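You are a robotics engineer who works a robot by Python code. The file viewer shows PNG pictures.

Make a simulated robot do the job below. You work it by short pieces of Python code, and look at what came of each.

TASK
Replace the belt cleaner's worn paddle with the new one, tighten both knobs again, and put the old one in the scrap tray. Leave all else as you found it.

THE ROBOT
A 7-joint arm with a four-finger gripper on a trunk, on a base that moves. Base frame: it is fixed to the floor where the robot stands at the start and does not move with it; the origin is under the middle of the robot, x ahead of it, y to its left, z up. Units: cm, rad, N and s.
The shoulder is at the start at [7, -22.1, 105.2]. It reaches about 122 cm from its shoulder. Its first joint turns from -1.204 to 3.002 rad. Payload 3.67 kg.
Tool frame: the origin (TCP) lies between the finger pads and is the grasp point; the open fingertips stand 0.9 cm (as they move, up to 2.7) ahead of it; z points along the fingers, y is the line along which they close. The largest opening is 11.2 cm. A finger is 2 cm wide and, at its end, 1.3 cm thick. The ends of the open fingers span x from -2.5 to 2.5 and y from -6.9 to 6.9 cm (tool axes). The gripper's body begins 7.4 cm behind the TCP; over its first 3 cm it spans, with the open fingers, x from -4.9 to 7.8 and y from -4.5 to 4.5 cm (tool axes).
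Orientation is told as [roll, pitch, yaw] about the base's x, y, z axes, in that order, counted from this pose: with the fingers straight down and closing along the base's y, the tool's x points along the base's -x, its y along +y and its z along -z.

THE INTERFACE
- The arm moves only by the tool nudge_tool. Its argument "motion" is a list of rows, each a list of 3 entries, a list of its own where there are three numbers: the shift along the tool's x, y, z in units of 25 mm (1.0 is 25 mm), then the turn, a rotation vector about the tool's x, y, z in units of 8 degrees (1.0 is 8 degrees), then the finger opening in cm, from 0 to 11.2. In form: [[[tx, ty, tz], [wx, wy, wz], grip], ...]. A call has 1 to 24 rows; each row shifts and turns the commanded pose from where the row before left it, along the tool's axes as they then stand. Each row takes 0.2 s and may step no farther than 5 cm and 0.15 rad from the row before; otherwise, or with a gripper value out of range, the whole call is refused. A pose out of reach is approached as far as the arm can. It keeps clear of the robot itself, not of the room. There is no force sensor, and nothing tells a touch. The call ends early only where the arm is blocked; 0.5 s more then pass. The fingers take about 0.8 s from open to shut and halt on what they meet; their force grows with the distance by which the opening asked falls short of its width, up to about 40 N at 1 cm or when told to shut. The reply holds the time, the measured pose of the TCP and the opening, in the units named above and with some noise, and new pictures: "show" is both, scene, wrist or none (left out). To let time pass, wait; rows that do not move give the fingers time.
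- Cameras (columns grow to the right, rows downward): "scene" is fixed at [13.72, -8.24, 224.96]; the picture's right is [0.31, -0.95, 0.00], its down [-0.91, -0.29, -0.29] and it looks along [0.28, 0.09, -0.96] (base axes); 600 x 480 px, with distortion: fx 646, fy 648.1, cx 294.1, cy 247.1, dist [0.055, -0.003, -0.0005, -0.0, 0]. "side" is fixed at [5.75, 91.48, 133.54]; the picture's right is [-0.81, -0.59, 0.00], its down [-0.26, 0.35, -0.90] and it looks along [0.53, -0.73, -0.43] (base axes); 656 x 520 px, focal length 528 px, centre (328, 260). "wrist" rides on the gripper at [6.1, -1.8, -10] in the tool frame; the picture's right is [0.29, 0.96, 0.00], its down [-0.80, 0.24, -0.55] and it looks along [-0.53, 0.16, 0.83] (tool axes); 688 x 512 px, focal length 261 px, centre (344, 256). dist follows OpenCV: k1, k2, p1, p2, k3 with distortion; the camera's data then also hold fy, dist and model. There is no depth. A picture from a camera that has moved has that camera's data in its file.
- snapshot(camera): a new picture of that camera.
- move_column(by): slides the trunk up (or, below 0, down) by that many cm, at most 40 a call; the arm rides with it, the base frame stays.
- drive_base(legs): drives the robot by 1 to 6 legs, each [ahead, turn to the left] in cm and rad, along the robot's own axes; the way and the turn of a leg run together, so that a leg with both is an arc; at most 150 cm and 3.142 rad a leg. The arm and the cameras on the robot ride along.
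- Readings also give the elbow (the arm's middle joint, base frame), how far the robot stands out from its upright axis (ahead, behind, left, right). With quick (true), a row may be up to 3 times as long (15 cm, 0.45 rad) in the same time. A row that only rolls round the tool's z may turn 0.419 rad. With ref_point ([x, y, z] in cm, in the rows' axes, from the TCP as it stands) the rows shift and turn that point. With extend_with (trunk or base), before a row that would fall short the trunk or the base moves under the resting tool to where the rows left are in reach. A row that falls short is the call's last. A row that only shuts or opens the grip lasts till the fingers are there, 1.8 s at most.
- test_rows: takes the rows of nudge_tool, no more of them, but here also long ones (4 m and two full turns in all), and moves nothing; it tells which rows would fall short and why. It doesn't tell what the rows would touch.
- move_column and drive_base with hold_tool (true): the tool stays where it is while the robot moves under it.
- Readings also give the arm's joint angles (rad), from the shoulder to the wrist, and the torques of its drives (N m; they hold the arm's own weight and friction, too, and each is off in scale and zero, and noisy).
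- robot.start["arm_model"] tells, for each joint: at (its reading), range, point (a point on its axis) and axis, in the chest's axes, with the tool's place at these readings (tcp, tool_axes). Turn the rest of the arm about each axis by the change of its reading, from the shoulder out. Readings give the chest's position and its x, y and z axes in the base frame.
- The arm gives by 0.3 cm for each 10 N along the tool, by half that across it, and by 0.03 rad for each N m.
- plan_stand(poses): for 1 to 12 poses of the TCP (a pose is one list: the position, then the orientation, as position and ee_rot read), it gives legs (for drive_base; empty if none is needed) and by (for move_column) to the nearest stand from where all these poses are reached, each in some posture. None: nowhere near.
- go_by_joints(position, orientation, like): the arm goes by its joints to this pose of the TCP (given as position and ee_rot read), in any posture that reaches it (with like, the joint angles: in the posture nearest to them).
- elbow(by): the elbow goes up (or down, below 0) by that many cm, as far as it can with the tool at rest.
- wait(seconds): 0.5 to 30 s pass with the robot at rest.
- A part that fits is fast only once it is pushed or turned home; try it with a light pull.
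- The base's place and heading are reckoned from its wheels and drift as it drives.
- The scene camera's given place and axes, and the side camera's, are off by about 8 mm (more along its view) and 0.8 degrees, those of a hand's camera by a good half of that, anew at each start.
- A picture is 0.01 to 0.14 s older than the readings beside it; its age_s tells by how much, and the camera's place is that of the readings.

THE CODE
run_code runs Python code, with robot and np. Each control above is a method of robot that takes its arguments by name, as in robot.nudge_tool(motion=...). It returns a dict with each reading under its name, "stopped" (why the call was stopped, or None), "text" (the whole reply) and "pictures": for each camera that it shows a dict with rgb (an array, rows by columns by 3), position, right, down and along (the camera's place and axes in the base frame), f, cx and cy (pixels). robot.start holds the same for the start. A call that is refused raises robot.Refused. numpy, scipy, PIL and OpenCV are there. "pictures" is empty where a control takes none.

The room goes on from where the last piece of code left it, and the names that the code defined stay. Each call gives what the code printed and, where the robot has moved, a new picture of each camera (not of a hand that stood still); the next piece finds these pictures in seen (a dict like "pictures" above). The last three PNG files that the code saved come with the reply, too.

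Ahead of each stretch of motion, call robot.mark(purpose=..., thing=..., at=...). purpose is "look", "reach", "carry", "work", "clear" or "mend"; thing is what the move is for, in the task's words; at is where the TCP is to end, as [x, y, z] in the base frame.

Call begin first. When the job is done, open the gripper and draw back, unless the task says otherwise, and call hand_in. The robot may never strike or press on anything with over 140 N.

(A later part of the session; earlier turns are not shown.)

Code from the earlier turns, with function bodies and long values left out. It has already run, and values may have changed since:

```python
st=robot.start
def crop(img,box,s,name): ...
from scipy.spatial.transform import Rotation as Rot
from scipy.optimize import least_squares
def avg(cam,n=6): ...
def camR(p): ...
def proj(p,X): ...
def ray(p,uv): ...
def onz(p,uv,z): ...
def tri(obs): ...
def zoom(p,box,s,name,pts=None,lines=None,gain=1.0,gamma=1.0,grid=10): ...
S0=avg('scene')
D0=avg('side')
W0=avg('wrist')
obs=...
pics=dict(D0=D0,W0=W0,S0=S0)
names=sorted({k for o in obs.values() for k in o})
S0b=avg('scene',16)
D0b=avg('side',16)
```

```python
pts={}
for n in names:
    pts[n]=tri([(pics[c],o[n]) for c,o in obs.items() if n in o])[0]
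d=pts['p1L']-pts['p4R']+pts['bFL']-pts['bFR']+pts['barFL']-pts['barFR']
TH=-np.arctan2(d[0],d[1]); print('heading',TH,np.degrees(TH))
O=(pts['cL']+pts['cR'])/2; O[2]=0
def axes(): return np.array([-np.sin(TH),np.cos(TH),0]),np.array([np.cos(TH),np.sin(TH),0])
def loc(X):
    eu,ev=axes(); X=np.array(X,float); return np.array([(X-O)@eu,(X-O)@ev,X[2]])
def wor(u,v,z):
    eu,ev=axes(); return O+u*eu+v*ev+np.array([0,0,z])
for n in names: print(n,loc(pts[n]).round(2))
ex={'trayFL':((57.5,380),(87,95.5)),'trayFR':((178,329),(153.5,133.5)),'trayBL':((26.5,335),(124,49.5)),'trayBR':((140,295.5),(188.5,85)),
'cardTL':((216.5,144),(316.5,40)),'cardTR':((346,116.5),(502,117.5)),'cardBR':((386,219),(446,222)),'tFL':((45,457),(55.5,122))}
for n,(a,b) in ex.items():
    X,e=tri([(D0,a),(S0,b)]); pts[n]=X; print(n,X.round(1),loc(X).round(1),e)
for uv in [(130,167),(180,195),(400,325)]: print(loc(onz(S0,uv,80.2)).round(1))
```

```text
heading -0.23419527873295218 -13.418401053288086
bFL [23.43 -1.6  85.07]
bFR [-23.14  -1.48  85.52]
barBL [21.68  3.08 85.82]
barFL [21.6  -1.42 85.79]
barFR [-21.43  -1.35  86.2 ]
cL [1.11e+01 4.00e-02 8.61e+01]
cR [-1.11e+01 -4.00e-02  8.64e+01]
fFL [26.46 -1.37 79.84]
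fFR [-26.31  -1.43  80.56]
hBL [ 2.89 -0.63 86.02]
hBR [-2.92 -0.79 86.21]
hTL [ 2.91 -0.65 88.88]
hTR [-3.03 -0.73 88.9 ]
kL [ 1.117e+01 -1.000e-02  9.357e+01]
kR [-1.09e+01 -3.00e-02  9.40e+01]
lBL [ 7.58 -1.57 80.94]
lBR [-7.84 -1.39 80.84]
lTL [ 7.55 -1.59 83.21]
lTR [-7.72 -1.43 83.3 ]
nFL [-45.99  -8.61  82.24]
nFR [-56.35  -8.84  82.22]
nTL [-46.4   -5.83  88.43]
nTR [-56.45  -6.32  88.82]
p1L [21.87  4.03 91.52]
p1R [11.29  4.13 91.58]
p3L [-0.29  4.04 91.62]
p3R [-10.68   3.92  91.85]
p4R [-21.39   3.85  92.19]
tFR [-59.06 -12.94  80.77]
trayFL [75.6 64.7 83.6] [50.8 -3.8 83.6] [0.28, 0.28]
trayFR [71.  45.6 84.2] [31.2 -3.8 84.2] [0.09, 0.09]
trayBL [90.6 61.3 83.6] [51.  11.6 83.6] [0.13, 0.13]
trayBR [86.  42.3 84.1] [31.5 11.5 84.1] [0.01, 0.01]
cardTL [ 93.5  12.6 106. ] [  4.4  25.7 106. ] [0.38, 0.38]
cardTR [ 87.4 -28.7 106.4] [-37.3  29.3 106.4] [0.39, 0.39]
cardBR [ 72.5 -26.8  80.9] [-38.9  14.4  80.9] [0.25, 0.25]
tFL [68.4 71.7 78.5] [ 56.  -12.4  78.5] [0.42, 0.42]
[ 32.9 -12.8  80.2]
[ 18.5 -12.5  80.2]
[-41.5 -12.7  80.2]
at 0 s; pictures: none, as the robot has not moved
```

```python
np.set_printoptions(suppress=True,precision=3,linewidth=150)
R0=np.diag([-1.,1,-1])
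def Rof(rpy): return Rot.from_euler('xyz',rpy).as_matrix()@R0
def rpy_of(R): return Rot.from_matrix(R@R0).as_euler('xyz')
cmd=dict(p=np.array([51.5,15.66,109.35]),yaw=0.0,rp=np.zeros(2),g=11.2)
def mkrows(poses,start=None):
    # poses: list of (p, yaw, (roll,pitch), grip)
    s=start or cmd
    p=s['p'];R=Rof([*s['rp'],s['yaw']]);rows=[]
    for q,yaw,rp,g in poses:
        Rn=Rof([*rp,yaw]); t=R.T@(np.array(q)-p)/2.5; w=Rot.from_matrix(R.T@Rn).as_rotvec()/np.radians(8)
        rows.append([[float(x) for x in t],[float(x) for x in w],float(np.clip(g,0,11.2))]); p=np.array(q,float);R=Rn
    return rows
Z2=(0,0)
for nm,q in dict(tray=wor(38.5,2,86),tray2=wor(36,3,86),trayhi=wor(38.5,2,95),new=wor(-51.3,-5,87),kL=wor(11.1,0,95)).items():
    r=robot.test_rows(motion=mkrows([(q,TH,Z2,5)]))
    print(nm,q,r['text'])
kl=wor(11.1,0,95)
for k in (kl,wor(-11.1,0,95)):
    ps=[(k,-2.0,Z2,5)]+[(k,y,Z2,5) for y in np.arange(-2.2,4.3,0.3)]
    print(robot.test_rows(motion=mkrows(ps))['text'])
print(robot.plan_stand(poses=[[*wor(40,3,86),0,0,TH],[*wor(-51.3,-5,87),0,0,TH],[*kl,0,0,TH]]))
```

```text
tray [78.387 51.335 86.   ] would fall short: row 1 (row 1: joint 2 at its end (1 is at the shoulder); short by 8.6 cm and 0.035 rad; no clear posture reaches the last pose from here; it does with the tool turned by [0.506, -0.122, 0.0] rad about the base axes; with extend_with the robot looks for a place from which the rows are in reach)
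tray2 [78.78  48.671 86.   ] would fall short: row 1 (row 1: joint 2 at its end (1 is at the shoulder); short by 6.4 cm and 0.017 rad; no clear posture reaches the last pose from here; it does with the base 20.0 cm ahead and 0.0 to the left; it does with the tool turned by [0.506, -0.122, 0.0] rad about the base axes; with extend_with the robot looks for a place from which the rows are in reach)
trayhi [78.387 51.335 95.   ] would fall short: row 1 (row 1: joint 2 at its end (1 is at the shoulder); short by 8.7 cm and 0.035 rad; no clear posture reaches the last pose from here; it does with the tool turned by [0.279, -0.454, 0.0] rad about the base axes; with extend_with the robot looks for a place from which the rows are in reach)
new [ 50.739 -34.389  87.   ] every row is in reach
kL [70.083 25.147 95.   ] every row is in reach
every row is in reach
every row is in reach
{'stopped': None, 'text': 'legs: [[0.0, 1.326], [30.92, 0.0], [0.0, -1.326]]\nby: 0.0', 'legs': [[0.0, 1.326], [30.92, 0.0], [0.0, -1.326]], 'by': 0.0, 'pictures': {}}
at 0 s; pictures: scene, wrist, side
```

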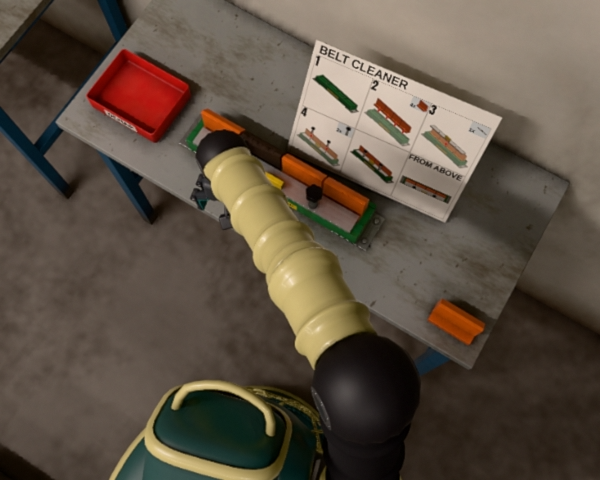

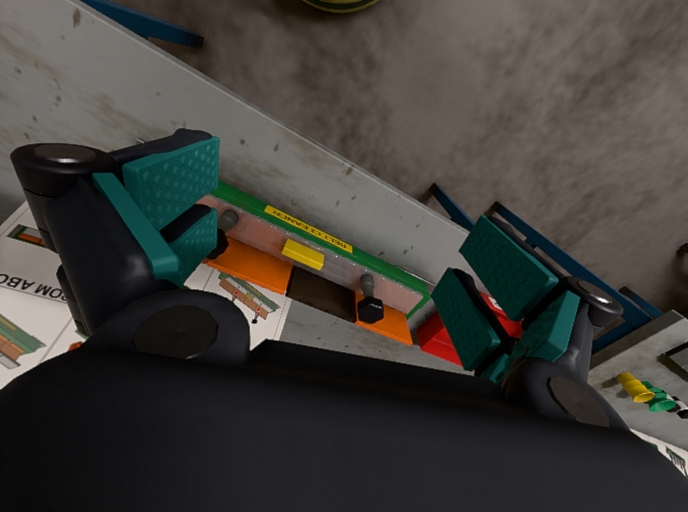

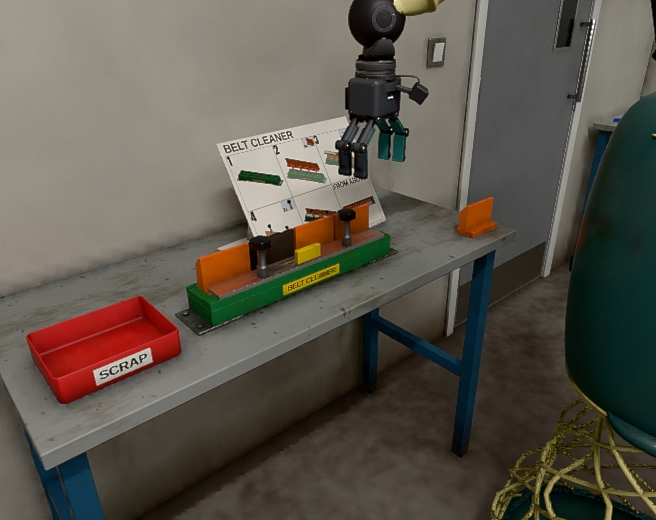

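```python
def hexang(p,uvs,z):
    X=np.array([onz(p,uv,z) for uv in uvs]); c=X.mean(0); d=X-c
    a=np.arctan2(d[:,1],d[:,0]); 
    return c,np.linalg.norm(d,axis=1),np.degrees(np.angle(np.exp(6j*a).mean())/6),np.degrees(a)
print(hexang(W0,[(358.3,310),(360,319),(371,323.5),(383,318),(382.5,308),(370,303.5)],93.6))
print(hexang(S0,[(313.8,184.3),(321,187.5),(321.8,195),(314.5,199.5),(307,196),(306.3,189)],93.9))
for t in (0.4,0.5,0.6):
  for q in (wor(38.5,2,86),wor(38.5,2,95)):
    R=Rot.from_rotvec(axes()[1]*t).as_matrix()@Rof([0,0,TH-np.pi/2]); e=rpy_of(R)
    print(t,q,e,robot.test_rows(motion=mkrows([(q,e[2],e[:2],5)]))['text'][:150])
```

```text
(array([70.034, 25.164, 93.6  ]), array([1.907, 1.791, 1.958, 1.951, 1.9  , 1.971]), np.float64(22.367384506565095), array([ -96.025,  -38.11 ,   20.874,   81.551,  142.804, -156.888]))
(array([64.917,  3.717, 93.9  ]), array([1.767, 1.829, 1.825, 1.769, 1.816, 1.814]), np.float64(21.939668473778802), array([  19.277,  -38.319,  -95.602, -159.573,  139.716,   86.25 ]))
0.4 [78.387 51.335 86.   ] [ 0.     0.4   -1.805] every row is in reach
0.4 [78.387 51.335 95.   ] [ 0.     0.4   -1.805] every row is in reach
0.5 [78.387 51.335 86.   ] [ 0.     0.5   -1.805] every row is in reach
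0.5 [78.387 51.335 95.   ] [ 0.     0.5   -1.805] every row is in reach
0.6 [78.387 51.335 86.   ] [ 0.     0.6   -1.805] every row is in reach
0.6 [78.387 51.335 95.   ] [ 0.     0.6   -1.805] every row is in reach
at 0 s; pictures: scene, wrist, side
```

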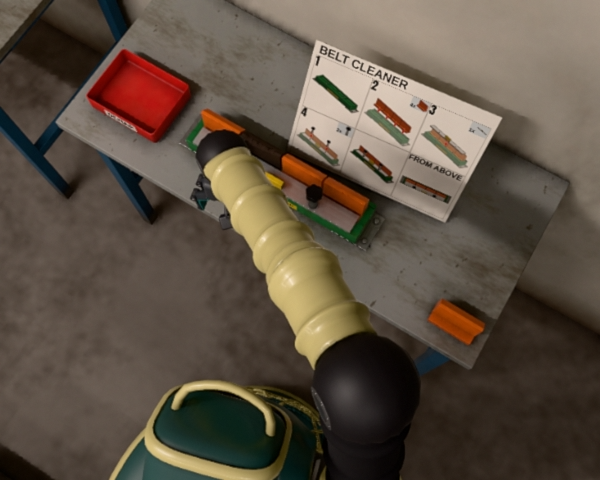

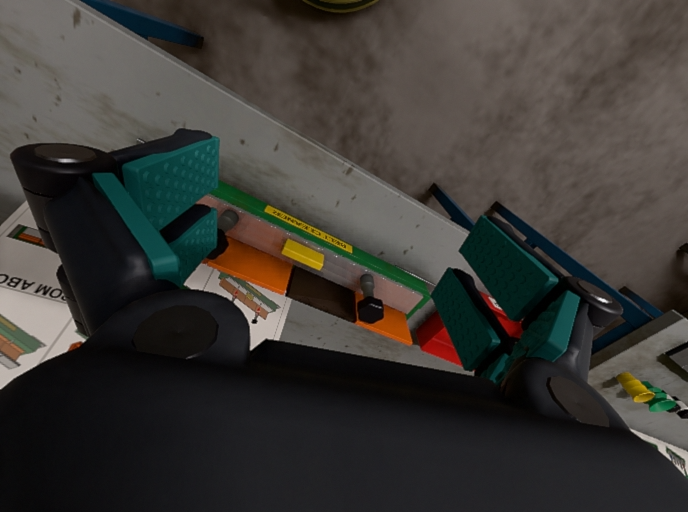

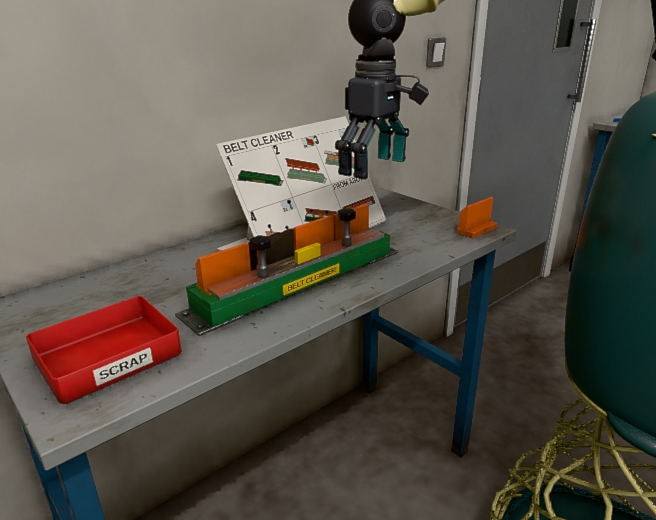

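```python
log=[]
def send(poses,show=None,verbose=True):
    out=None
    for i in range(0,len(poses),24):
        ch=poses[i:i+24]
        kw={'show':show} if (show and i+24>=len(poses)) else {}
        out=robot.nudge_tool(motion=mkrows(ch),**kw)
        q,yaw,rp,g=ch[-1]; cmd.update(p=np.array(q,float),yaw=yaw,rp=np.array(rp,float),g=g)
        log.append((dict(cmd),{k:v for k,v in out.items() if k!='pictures'}))
        if out['stopped'] or 'short' in out['text']:
            print('STOPPED',out['text']); break
    if verbose: rep(out)
    return out
def wrap(a): return (a+np.pi)%(2*np.pi)-np.pi
def rep(o):
    e=np.array(o['ee_rot'])-[*cmd['rp'],cmd['yaw']]
    print('t',o['time_s'],'pos',o['position'],'err',(np.array(o['position'])-cmd['p']).round(2),'rot err',wrap(e).round(3),'g',o['grip_width'],'\n   q',o['joint angles'],'tau',o['joint torques'])
def path(wps,vmax=4.0,wmax=0.14,ease=True,nmin=1,blend=0.0):
    # wps: list of dict(p,yaw,rp,g); missing keys stay. Returns poses along a smoothed polyline
    cur=np.r_[cmd['p'],cmd['yaw'],cmd['rp'],cmd['g']];K=[cur.copy()]
    for w in wps:
        cur=cur.copy()
        if 'p' in w: cur[:3]=w['p']
        if 'yaw' in w: cur[3]=w['yaw']
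        if 'rp' in w: cur[4:6]=w['rp']
        if 'g' in w: cur[6]=w['g']
        K.append(cur)
    K=np.array(K);D=np.diff(K,axis=0)
    vm=np.array([w.get('v',vmax) for w in wps])
    c=np.maximum(np.maximum(np.linalg.norm(D[:,:3],axis=1)/vm,np.linalg.norm(D[:,3:6],axis=1)/wmax),1e-3)
    T=np.r_[0,np.cumsum(c)];L=T[-1]
    n=max(nmin,int(np.ceil(L+(1 if ease and L>1 else 0))))
    w=np.ones(n)
    if ease and n>2: w[0]=w[-1]=0.5
    s=np.cumsum(w)/w.sum()*L
    out=[]
    for i,si in enumerate(s):
        b=min(blend,si,L-si)
        ss=np.linspace(si-b,si+b,9)
        k=np.array([np.interp(ss,T,K[:,j]).mean() for j in range(7)])
        out.append((k[:3],k[3],k[4:6],k[6]))
    return out
def go(wps,show=None,**kw): return send(path(wps,**kw),show)
def twist(yaw,dz=0,step=0.40):
    d=yaw-cmd['yaw'];n=int(np.ceil(abs(d)/step))+(1 if abs(d)>2*step else 0);w=np.ones(n)
    if n>3: w[0]=w[-1]=0.5
    s=np.cumsum(w)/w.sum()
    return [(cmd['p']+[0,0,dz*x],cmd['yaw']+d*x,cmd['rp'],cmd['g']) for x in s]
def wpic(o=None,n=4):
    p=avg('wrist',n); p['cmd']=dict(cmd); p['read']=log[-1][1]; return p
Y0=np.radians(-98)
KL=np.array([70.08,25.18]);KR=np.array([64.93,3.7])
robot.mark(purpose='reach',thing='left knob',at=[*KL,94.6])
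o=go([dict(p=[66.5,23.0,103.5],yaw=-1.05,g=7.5)])
W1=wpic(); D1=avg('side',4); S1=avg('scene',4)
zoom(W1,(130,90,560,400),2.6,'a.png',gamma=0.7,grid=20)
```

```text
t 2.6 pos [66.36, 22.91, 103.59] err [-0.14 -0.09  0.09] rot err [-0.002 -0.002  0.003] g 7.46 
   q [2.583, -0.227, 0.695, 1.529, -0.225, -1.056, 1.864] tau [29.41, 25.28, 2.07, -18.59, -0.08, 0.29, -0.06]
at 3 s; pictures: scene, wrist, side, a.png
```

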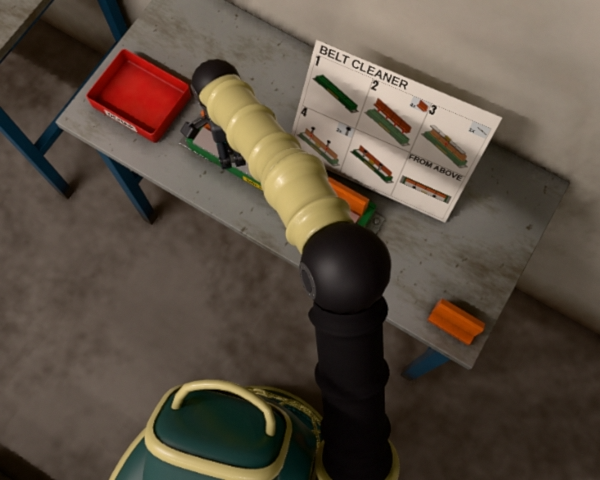

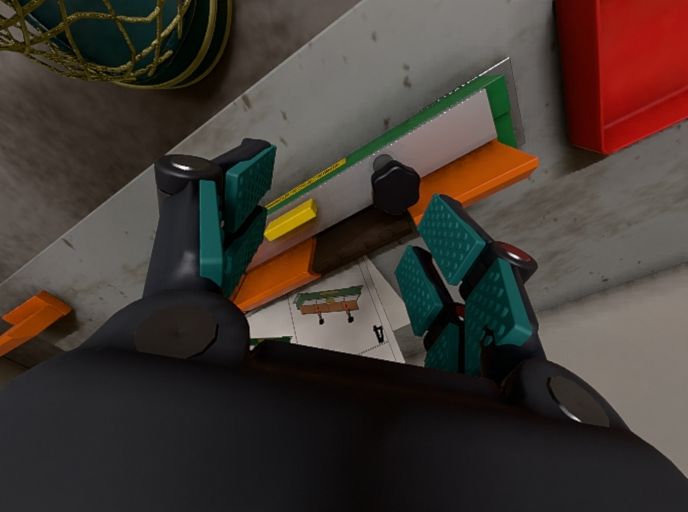

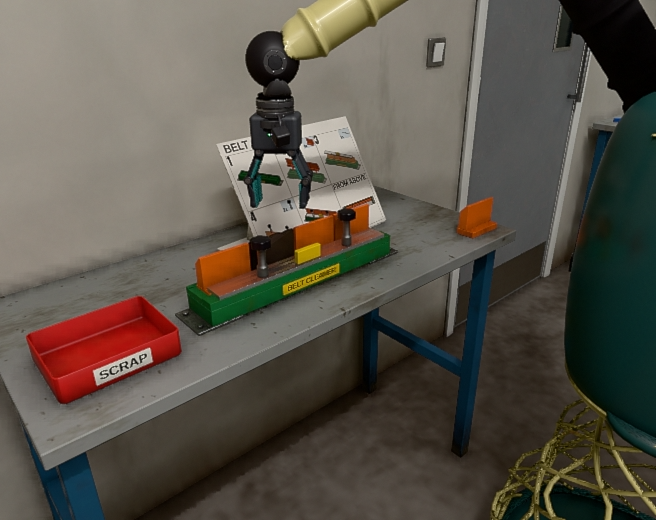

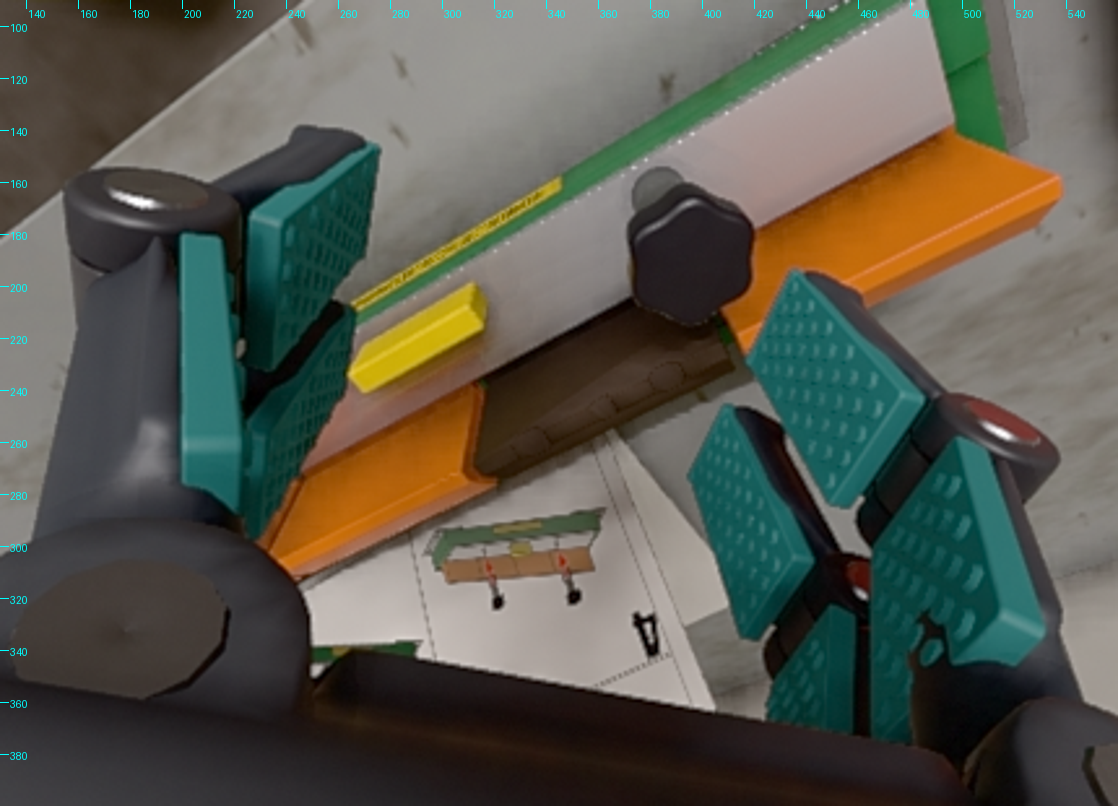

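```python
o=go([dict(p=[*KL,99.0],yaw=Y0,g=5.2)])
W2=wpic(); D2=avg('side',4); S2=avg('scene',4)
zoom(W2,(200,90,560,380),3,'a.png',gamma=0.7,grid=20)
zoom(W1,(360,40,550,240),5.5,'b.png',gamma=0.7,grid=10)
zoom(W1,(220,140,420,320),5.5,'c.png',gamma=0.7,grid=10)
```

```text
t 4.3 pos [70.13, 25.09, 98.94] err [ 0.05 -0.09 -0.06] rot err [-0.005 -0.001  0.002] g 5.15 
   q [2.461, -0.26, 0.691, 1.424, -0.284, -1.054, 2.546] tau [34.1, 23.22, 3.21, -18.29, -0.01, 0.3, 0.05]
at 4 s; pictures: scene, wrist, side, a.png, b.png, c.png
```

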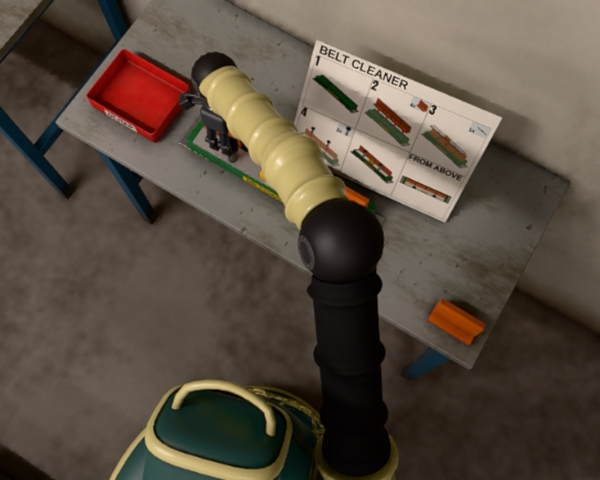

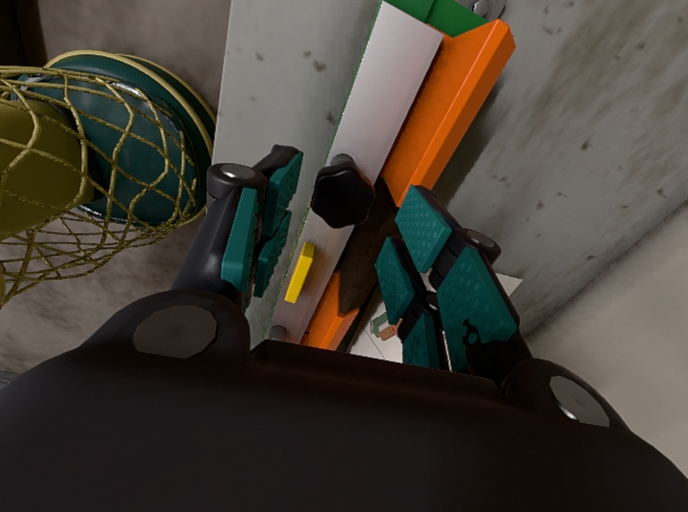

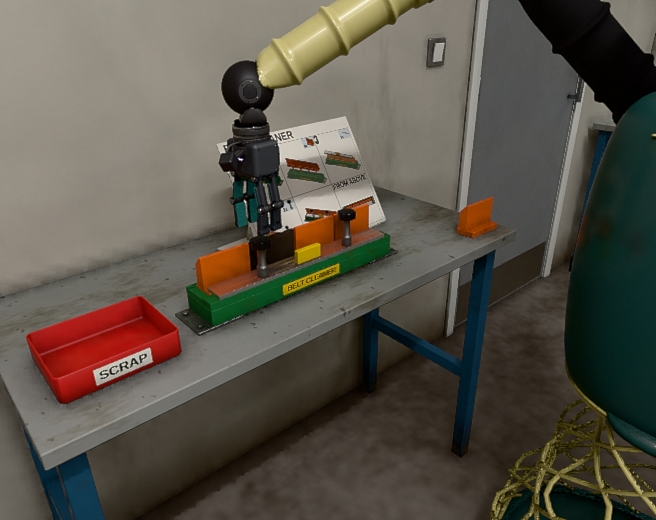

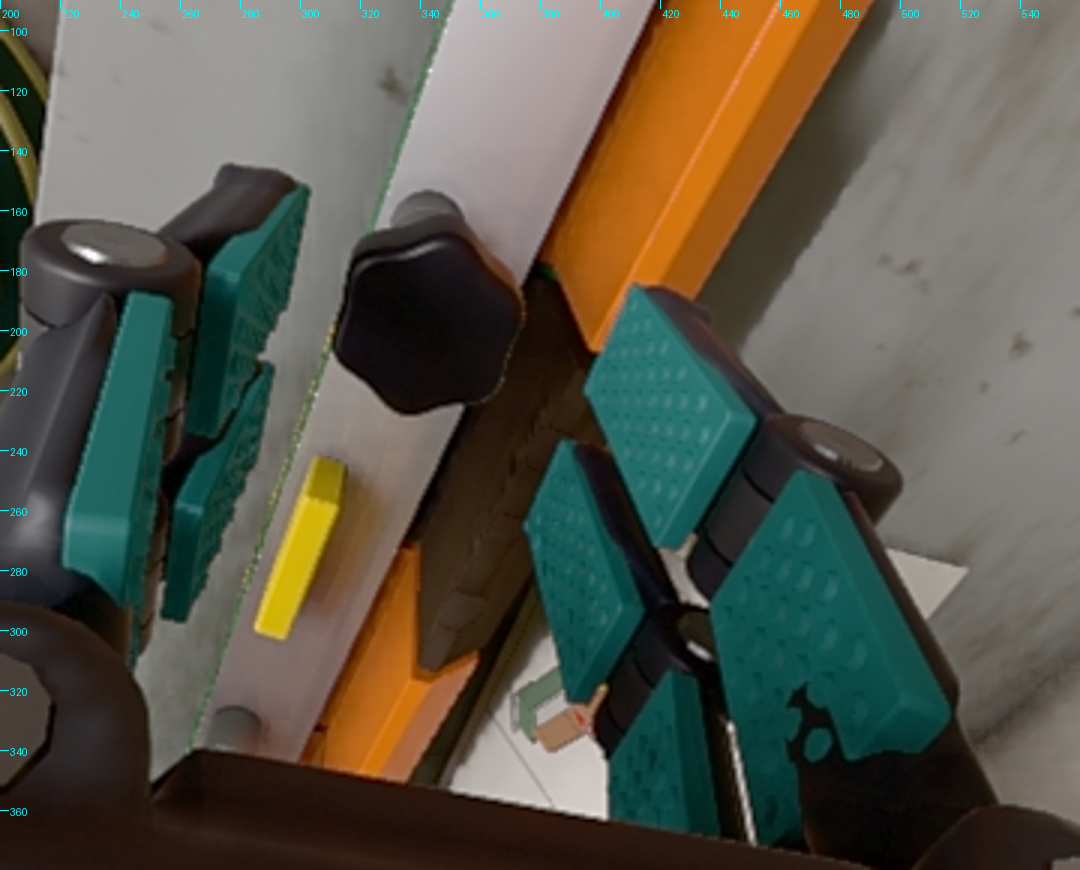

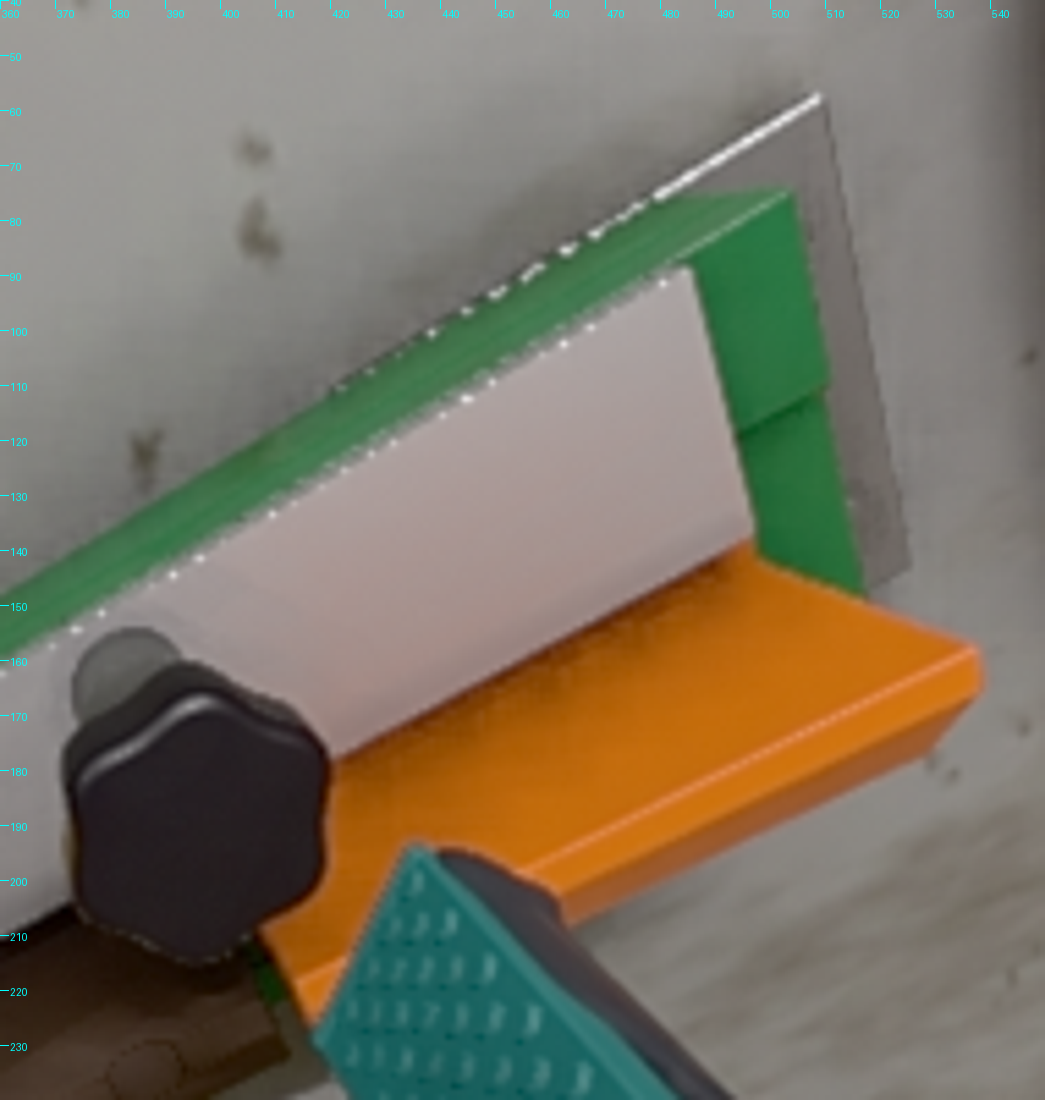

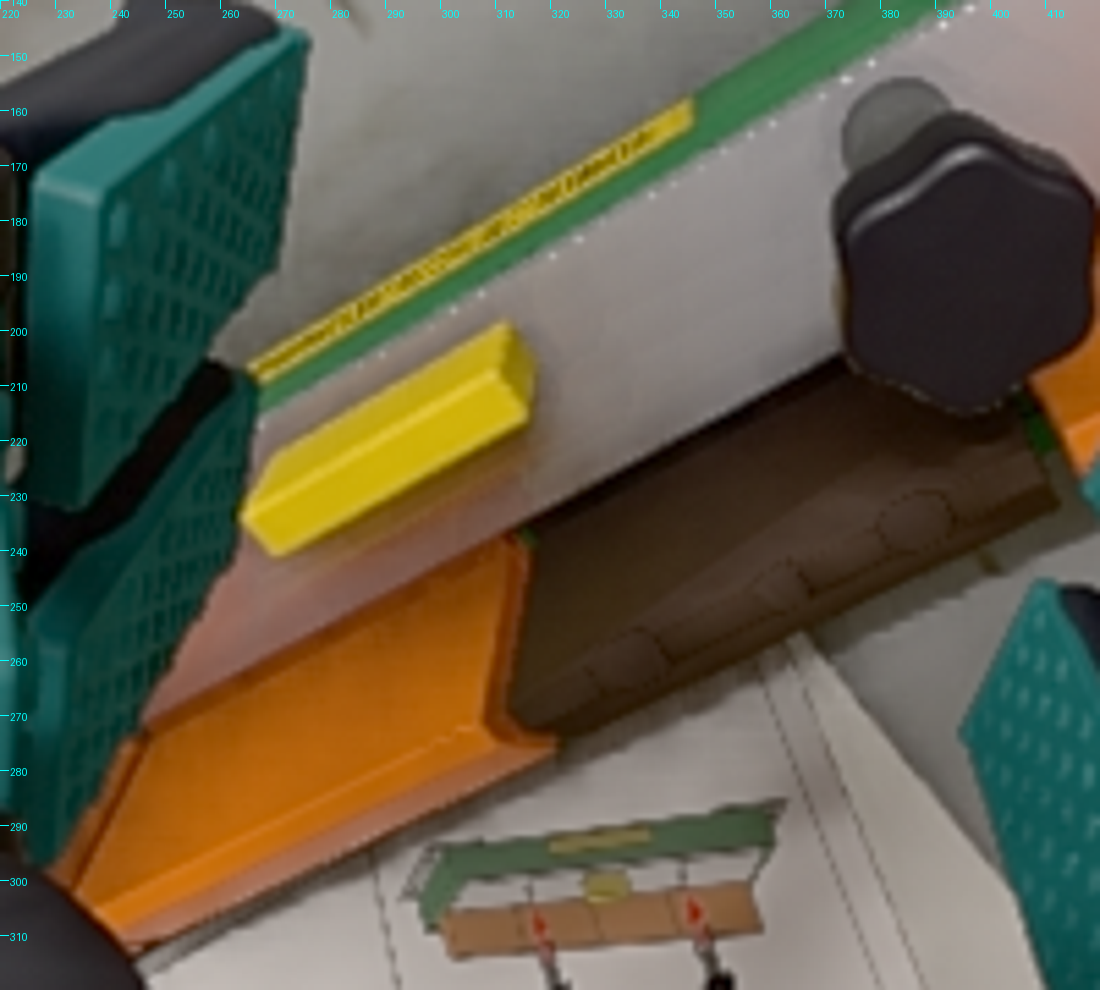

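```python
zoom(W2,(360,0,530,120),6,'a.png',gamma=0.7,grid=10)
zoom(W2,(250,135,470,345),5,'b.png',gamma=0.55,grid=10)
zoom(W0,(420,195,600,385),5.5,'c.png',gamma=0.7,grid=10)
```

```text
at 4 s; pictures: a.png, b.png, c.png
```

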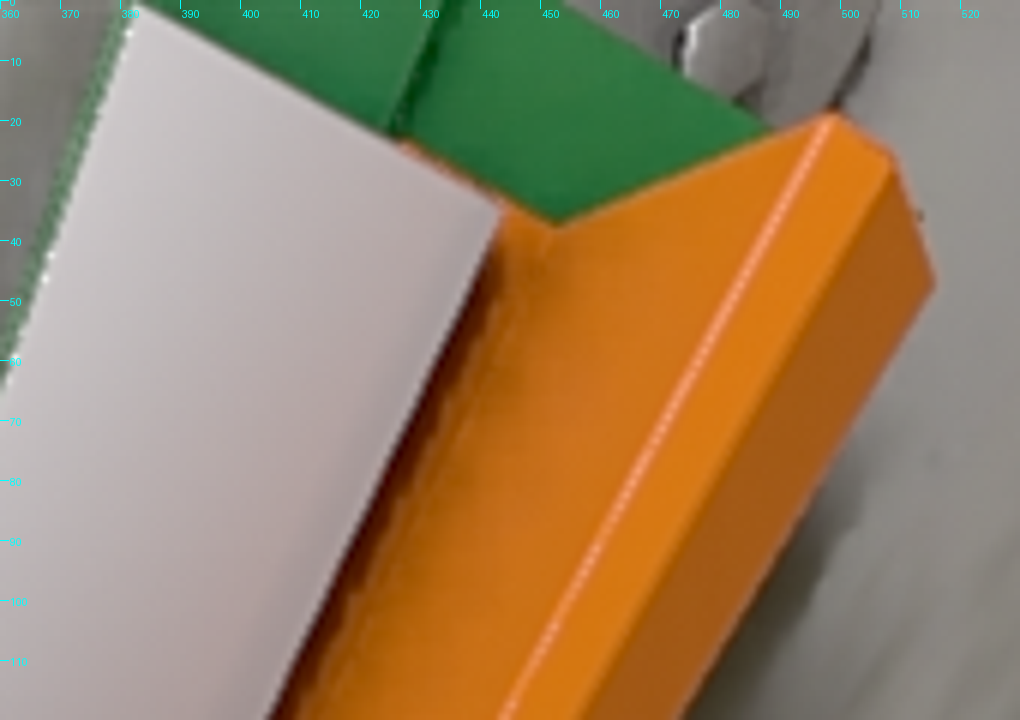

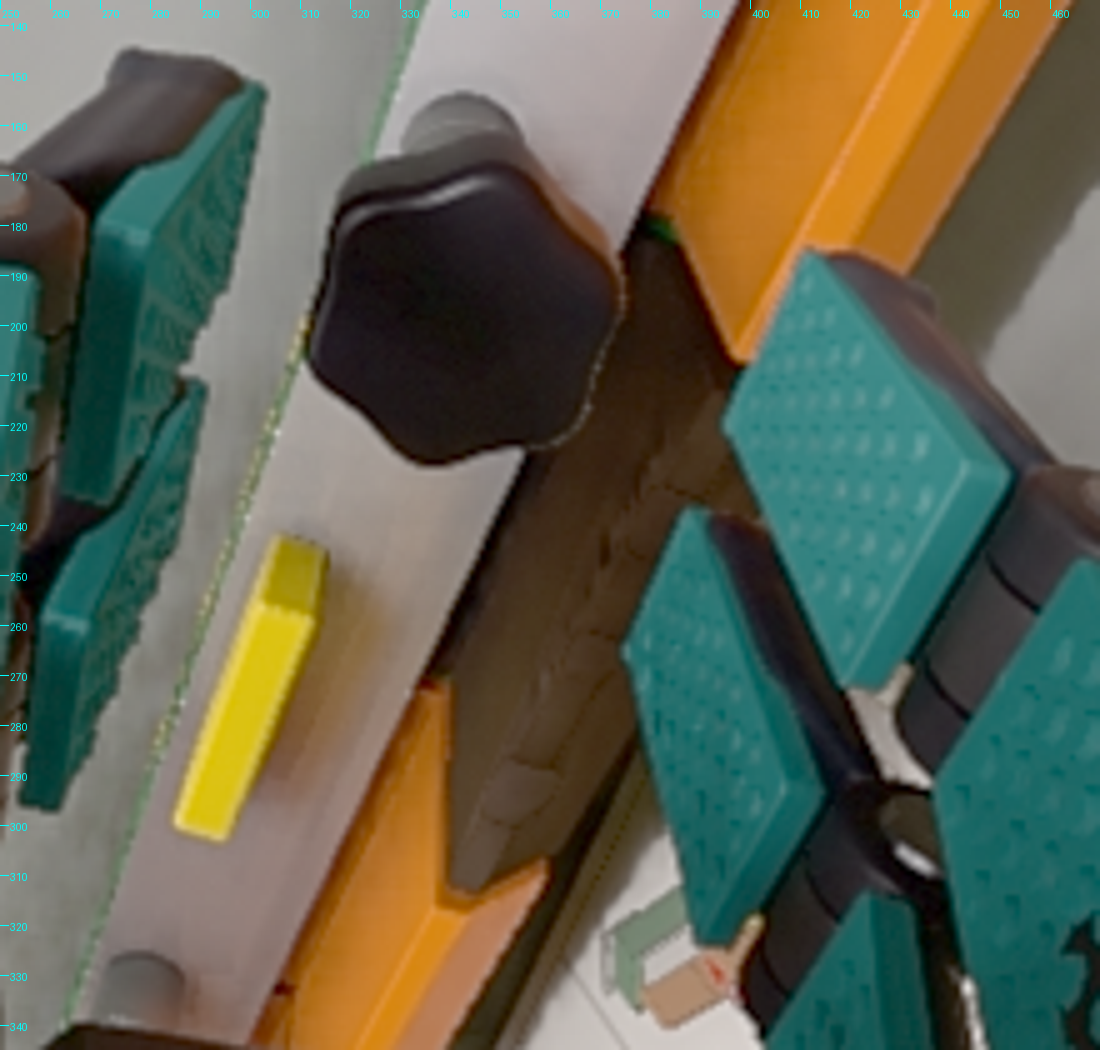

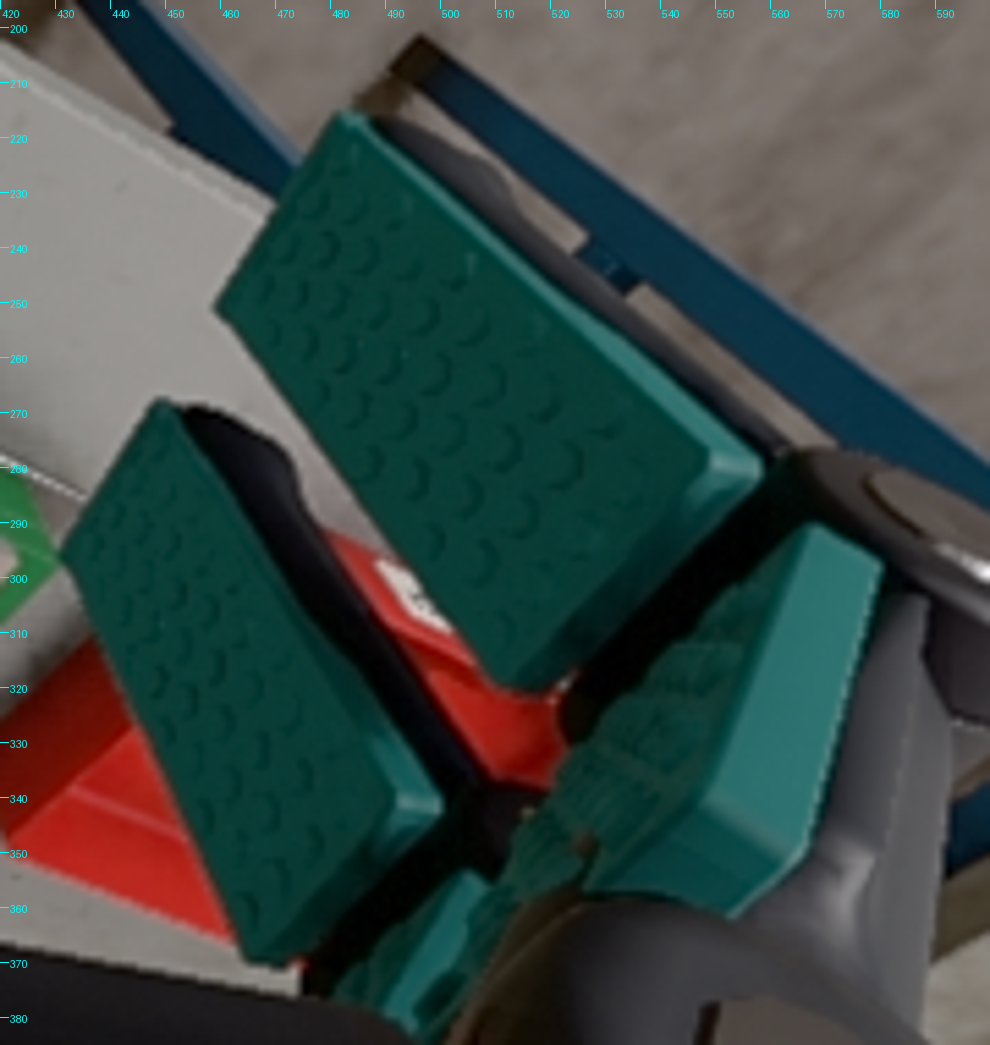

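```python
W0['read']={k:v for k,v in st.items() if k!='pictures'}
def toolpose(p):
    r=p['read']; return np.array(r['position'],float),Rof(r['ee_rot'])
# nominal mount from given data
ms=[]
for W in (W0,W1,W2):
    t,R=toolpose(W); ms.append((R.T@(W['position']-t),camR(W)@R)); print(ms[-1][0],ms[-1][1].ravel())
MP=np.mean([m[0] for m in ms],0); MR=Rot.from_matrix(np.array([m[1] for m in ms])).mean().as_matrix()
obs['W1']=dict(p1L=(537.5,157.5),barFL=(485.5,88.5),barBL=(497.3,137.5),bFL=(503.7,74.7),fFL=(509.5,57),kL=(396,191.3),cL=(383.5,164.3),hTL=(310,207.5),hTR=(264,233.7),hBL=(312,198.5),p3L=(307,271.7),lTL=(346,163.3),lBL=(346,157.7))
obs['W2']=dict(p1L=(498,18.3),p1R=(397,207),barBL=(443.7,34.5),barFL=(382.5,0.5),kL=(342.3,201),hTL=(301.7,255.7),hTR=(284.8,300.5),hBL=(304.7,242.3),p3L=(337.7,315.5),cR=(279,332))
pics.update(W1=W1,W2=W2)
fing={'W0':[(1,'a',(481.3,215.5)),(1,'b',(458.8,251)),(1,'-b',(448.3,267.8)),(1,'-a',(430.6,296)),(-1,'a',(219.3,137.5)),(-1,'-b',(217.5,210))],
'W1':[(1,'a',(435,193)),(1,'b',(416.7,229)),(1,'-b',(408.3,245.3)),(1,'-a',(394.3,273)),(-1,'a',(276.3,146.5)),(-1,'-b',(266.5,208))],
'W2':[(1,'a',(410,184.6)),(1,'b',(394.4,220.5)),(1,'-b',(386.8,236.4)),(1,'-a',(374.4,266)),(-1,'a',(303.5,152.8)),(-1,'-b',(291.3,211.5))]}
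par0=dict(ox=67.5,oy=14.35,th=-0.234,su=11.1,zbar=86.1,zk=93.7,zp=91.7,vp=4.0,pitch=11.,pw=10.5,uh=3.,vh=-0.65,zh=88.9,ub=21.5,vbf=-1.4,vbb=3.1,uB=23.3,vB=-1.55,zB=85.3,
 ul=7.6,zlt=83.2,zlb=80.9,uf=26.4,vf=-1.5,zf=80.3,fa=2.45,fb=0.55,fo=0.,zt0=0.9,zt1=1.9,zt2=2.3,barx=0.)
def model(m):
    g=lambda k:m[k]
    M=dict(cL=(m['su'],0,m['zbar']),cR=(-m['su'],0,m['zbar']),kL=(m['su'],0,m['zk']),kR=(-m['su'],0,m['zk']),
     p1L=(1.5*m['pitch']+m['pw']/2,m['vp'],m['zp']),p1R=(1.5*m['pitch']-m['pw']/2,m['vp'],m['zp']),p3L=(-.5*m['pitch']+m['pw']/2,m['vp'],m['zp']),p3R=(-.5*m['pitch']-m['pw']/2,m['vp'],m['zp']),p4R=(-1.5*m['pitch']-m['pw']/2,m['vp'],m['zp']),
     hTL=(m['uh']+m['barx'],m['vh'],m['zh']),hTR=(-m['uh']+m['barx'],m['vh'],m['zh']),hBL=(m['uh']+m['barx'],m['vh'],m['zbar']),hBR=(-m['uh']+m['barx'],m['vh'],m['zbar']),
     barFL=(m['ub']+m['barx'],m['vbf'],m['zbar']),barFR=(-m['ub']+m['barx'],m['vbf'],m['zbar']),barBL=(m['ub']+m['barx'],m['vbb'],m['zbar']),bFL=(m['uB'],m['vB'],m['zB']),bFR=(-m['uB'],m['vB'],m['zB']),
     lTL=(m['ul'],m['vB'],m['zlt']),lTR=(-m['ul'],m['vB'],m['zlt']),lBL=(m['ul'],m['vB'],m['zlb']),lBR=(-m['ul'],m['vB'],m['zlb']),fFL=(m['uf'],m['vf'],m['zf']),fFR=(-m['uf'],m['vf'],m['zf']))
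    c,s=np.cos(m['th']),np.sin(m['th'])
    return {k:np.array([m['ox']-u*s+v*c,m['oy']+u*c+v*s,z]) for k,(u,v,z) in M.items()}
def fixcam(p,d):
    q=dict(p);R=camR(p)@Rot.from_rotvec(d[3:]).as_matrix().T
    q.update(position=np.array(p['position'])+d[:3],right=R[0],down=R[1],along=R[2]);return q
def wcam(p,d,t=None,R=None):
    if t is None: t,R=toolpose(p)
    q=dict(p);C=MR@Rot.from_rotvec(d[3:]).as_matrix().T@R.T
    q.update(position=t+R@(MP+d[:3]),right=C[0],down=C[1],along=C[2]);return q
def bundle():
    ks=list(par0);wn=[c for c in obs if c[0]=='W'];nk=len(ks)
    def unpack(x):
        return dict(zip(ks,x[:nk])),x[nk:nk+6],x[nk+6:nk+12],x[nk+12:nk+18],x[nk+18:].reshape(-1,6)
    def res(x,show=False):
        m,dw,ds,dd,dp=unpack(x);M=model(m);r=[]
        for c,ob in obs.items():
            if c[0]=='W':
                e=dp[wn.index(c)];t,R=toolpose(pics[c]);cam=wcam(pics[c],dw,t+e[:3],Rot.from_rotvec(e[3:]).as_matrix()@R)
            else: cam=fixcam(pics[c],ds if c[0]=='S' else dd)
            nn=[n for n in ob if n in M]
            e=proj(cam,[M[n] for n in nn])-[ob[n] for n in nn];r+=list(e.ravel()/0.7)
            if show: print(c,'rms',np.sqrt((e**2).mean()).round(2),{n:v.round(1).tolist() for n,v in zip(nn,e) if abs(v).max()>1.3})
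        for i,(c,fl) in enumerate(fing.items()):
            cam=wcam(pics[c],dw,np.zeros(3),np.eye(3));g=pics[c]['read']['grip_width']
            X=[({'a':m['fa'],'b':m['fb'],'-a':-m['fa'],'-b':-m['fb']}[k],s*(g/2+m['fo']),m['zt%d'%i]) for s,k,uv in fl]
            e=proj(cam,X)-[f[2] for f in fl];r+=list(e.ravel()/0.8)
            if show: print('fing',c,e.round(1).tolist())
        r+=list(dw/([.3]*3+[.006]*3))+list(ds/([.8]*3+[.012]*3))+list(dd/([.8]*3+[.012]*3))+list((dp/([.05]*3+[.002]*3)).ravel())
        r+=[(m['fa']-2.5)/.1,(m['fb']-.5)/.1,m['fo']/.05,(m['zt0']-.9)/.1,m['barx']/.1]
        return np.array(r)
    x0=np.r_[[par0[k] for k in ks],np.zeros(18+6*len(wn))]
    s=least_squares(res,x0,loss='soft_l1',f_scale=2);res(s.x,True)
    sd=np.sqrt(np.diag(np.linalg.inv(s.jac.T@s.jac)))
    print({k:(round(float(v),3),round(float(e),3)) for k,v,e in zip(ks,s.x,sd)})
    u=unpack(s.x);print('dw',u[1],'ds',u[2],'dd',u[3]);return u
m,dW,dS,dD,dP=bundle()
M=model(m);print(M['kL'],M['kR'],dP)
```

```text
[ 6.122 -1.794 -9.988] [ 0.287  0.958 -0.001 -0.797  0.238 -0.554 -0.531  0.16   0.832]
[ 6.184 -1.703 -9.829] [ 0.289  0.957  0.001 -0.796  0.241 -0.555 -0.532  0.159  0.832]
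[  6.279  -1.807 -10.037] [ 0.288  0.957 -0.    -0.797  0.24  -0.554 -0.53   0.16   0.833]
D0 rms 0.46 {'barBL': [-0.3, -1.3]}
W0 rms 0.38 {}
S0 rms 0.37 {}
W1 rms 0.42 {}
W2 rms 0.46 {}
fing W0 [[-0.1, -0.1], [-0.4, 0.4], [-0.4, 0.0], [-0.5, -0.1], [-0.3, 0.6], [-0.6, -0.6]]
fing W1 [[-0.6, 0.5], [-0.1, -0.1], [0.1, -0.0], [-0.0, 0.4], [-0.1, -0.6], [0.8, 0.4]]
fing W2 [[0.5, -0.2], [0.3, -0.1], [0.6, 0.5], [0.4, -0.5], [0.2, -0.6], [0.5, 0.3]]
{'ox': (67.52, 0.056), 'oy': (14.255, 0.06), 'th': (-0.229, 0.003), 'su': (10.978, 0.045), 'zbar': (86.468, 0.161), 'zk': (93.96, 0.15), 'zp': (91.95, 0.148), 'vp': (3.934, 0.046), 'pitch': (10.936, 0.041), 'pw': (10.411, 0.06), 'uh': (2.909, 0.029), 'vh': (-0.791, 0.043), 'zh': (89.111, 0.155), 'ub': (21.34, 0.087), 'vbf': (-1.41, 0.051), 'vbb': (3.074, 0.057), 'uB': (23.256, 0.102), 'vB': (-1.492, 0.056), 'zB': (85.6, 0.186), 'ul': (7.512, 0.046), 'zlt': (83.604, 0.189), 'zlb': (81.308, 0.199), 'uf': (26.333, 0.118), 'vf': (-1.449, 0.083), 'zf': (80.568, 0.205), 'fa': (2.48, 0.023), 'fb': (0.512, 0.016), 'fo': (0.023, 0.028), 'zt0': (0.88, 0.096), 'zt1': (2.21, 0.109), 'zt2': (2.542, 0.114), 'barx': (-0.006, 0.033)}
dw [-0.745  0.13   0.193 -0.002  0.004  0.006] ds [-0.201 -0.46   0.384 -0.    -0.002  0.006] dd [ 0.73  -0.84  -0.398  0.005 -0.008 -0.006]
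[70.012 24.946 93.96 ] [65.028  3.563 93.96 ] [[-0.021  0.003  0.002  0.     0.001  0.   ]
 [ 0.026 -0.017 -0.067 -0.001  0.     0.001]
 [-0.006  0.019  0.065  0.001 -0.001 -0.001]]
at 4 s; pictures: none, as the robot has not moved
```

```python
for i in range(4):
    r=robot.snapshot(camera='wrist');p=r['pictures']['wrist'];print(p['position'],p['right'].round(4).tolist(),p['along'].round(4).tolist(),[k for k in r])
print(W1['position'],W1['cmd'],W1['read']['position'])
for W in (W1,W2):
    R=Rof([0,0,W['cmd']['yaw']]);print(R.T@(W['position']-W['cmd']['p']),Rot.from_matrix(camR(W).T@MR@R.T).as_rotvec())
```

```text
[ 69.25  31.56 108.98] [0.988, 0.1548, -0.005] [0.0816, -0.5476, -0.8328] ['stopped', 'text', 'taken', 'pictures']
[ 69.25  31.56 108.98] [0.988, 0.1548, -0.005] [0.0816, -0.5476, -0.8328] ['stopped', 'text', 'taken', 'pictures']
[ 69.25  31.56 108.98] [0.988, 0.1548, -0.005] [0.0816, -0.5476, -0.8328] ['stopped', 'text', 'taken', 'pictures']
[ 69.25  31.56 108.98] [0.988, 0.1548, -0.005] [0.0816, -0.5476, -0.8328] ['stopped', 'text', 'taken', 'pictures']
[ 61.8   27.44 113.41] {'p': array([ 66.5,  23. , 103.5]), 'yaw': np.float64(-1.05), 'rp': array([0., 0.]), 'g': np.float64(7.5)} [66.36, 22.91, 103.59]
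[ 6.19  -1.868 -9.91 ] [-0.004  0.001  0.004]
[ 6.202 -1.71  -9.98 ] [0.    0.005 0.003]
at 4 s; pictures: none, as the robot has not moved
```

```python
MP=np.array([6.14,-1.8,-9.98])
def toolpose(p):
    R=camR(p).T@MR; return np.array(p['position'])-R@MP,R
for W in (W0,W1,W2):
    t,R=toolpose(W);print(t,rpy_of(R),W['read']['position'],W['read']['ee_rot'])
m,dW,dS,dD,dP=bundle()
M=model(m);print(M['kL'],M['kR'],dP)
c2=wcam(W2,dW)
print(hexang(c2,[(346,171),(373.5,194),(364,222),(336,227),(312.5,207),(321,178)],m['zk']-0.1))
c1=wcam(W1,dW)
print(hexang(c1,[(396.5,166.5),(417.5,178),(417.5,201.5),(396,215),(375,204.5),(373.5,182)],m['zk']-0.1))
Dc=fixcam(D0b,dD)
k=M['kL'];L=[]
for z in (m['zk'],m['zk']-1.7):
    L.append(proj(Dc,[[k[0]+1.8*np.cos(a),k[1]+1.8*np.sin(a),z] for a in np.radians(22+60*np.arange(7))]))
for z in (m['zbar'],m['zbar']+1.8):
    L.append(proj(Dc,[[k[0]+0.95*np.cos(a),k[1]+0.95*np.sin(a),z] for a in np.radians(22+30*np.arange(13))]))
zoom(Dc,(235,225,290,285),15,'a.png',lines=L,gamma=0.7)
```

```text
[ 51.572  15.662 109.396] [0.    0.001 0.   ] [51.56, 15.65, 109.39] [-0.001, 0.0, 0.001]
[ 66.424  22.982 103.446] [-0.003 -0.003 -1.046] [66.36, 22.91, 103.59] [-0.002, -0.002, -1.047]
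[70.144 25.235 98.993] [-0.005 -0.    -1.708] [70.13, 25.09, 98.94] [-0.005, -0.001, -1.708]
D0 rms 0.46 {'barBL': [-0.4, -1.3]}
W0 rms 0.38 {}
S0 rms 0.37 {}
W1 rms 0.37 {}
W2 rms 0.41 {}
fing W0 [[-0.1, -0.0], [-0.4, 0.3], [-0.3, -0.0], [-0.5, -0.1], [-0.4, 0.5], [-0.7, -0.7]]
fing W1 [[-0.6, 0.5], [-0.1, -0.1], [0.1, -0.0], [-0.1, 0.4], [-0.1, -0.6], [0.8, 0.4]]
fing W2 [[0.5, -0.1], [0.3, -0.2], [0.5, 0.5], [0.3, -0.5], [0.2, -0.6], [0.5, 0.3]]
{'ox': (67.558, 0.055), 'oy': (14.338, 0.06), 'th': (-0.229, 0.003), 'su': (10.991, 0.045), 'zbar': (86.375, 0.158), 'zk': (93.894, 0.148), 'zp': (91.865, 0.145), 'vp': (3.947, 0.045), 'pitch': (10.955, 0.041), 'pw': (10.448, 0.06), 'uh': (2.913, 0.029), 'vh': (-0.783, 0.043), 'zh': (89.022, 0.151), 'ub': (21.381, 0.086), 'vbf': (-1.412, 0.05), 'vbb': (3.083, 0.057), 'uB': (23.29, 0.101), 'vB': (-1.488, 0.055), 'zB': (85.507, 0.183), 'ul': (7.532, 0.045), 'zlt': (83.501, 0.186), 'zlb': (81.198, 0.196), 'uf': (26.373, 0.117), 'vf': (-1.45, 0.083), 'zf': (80.464, 0.202), 'fa': (2.474, 0.023), 'fb': (0.512, 0.016), 'fo': (0.018, 0.028), 'zt0': (0.877, 0.096), 'zt1': (2.204, 0.11), 'zt2': (2.535, 0.115), 'barx': (-0.001, 0.033)}
dw [-0.715  0.144  0.231 -0.004  0.005  0.005] ds [-0.228 -0.469  0.492  0.    -0.002  0.006] dd [ 0.659 -0.657 -0.372  0.005 -0.007 -0.006]
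[70.05  25.044 93.894] [65.067  3.633 93.894] [[-0.012  0.011  0.003  0.     0.     0.001]
 [ 0.006  0.004 -0.013 -0.     0.     0.   ]
 [ 0.004 -0.011  0.01   0.    -0.001 -0.001]]
(array([70.071, 25.002, 93.794]), array([1.782, 1.901, 1.962, 1.806, 1.861, 1.832]), np.float64(23.623564141587288), array([  91.61 ,   21.491,  -37.219,  -94.401, -159.04 ,  140.078]))
(array([70.105, 24.988, 93.794]), array([1.909, 1.828, 1.936, 1.938, 1.849, 1.926]), np.float64(22.127129979515214), array([ 141.592,   82.125,   22.801,  -37.091,  -99.779, -156.895]))
at 4 s; pictures: a.png
```

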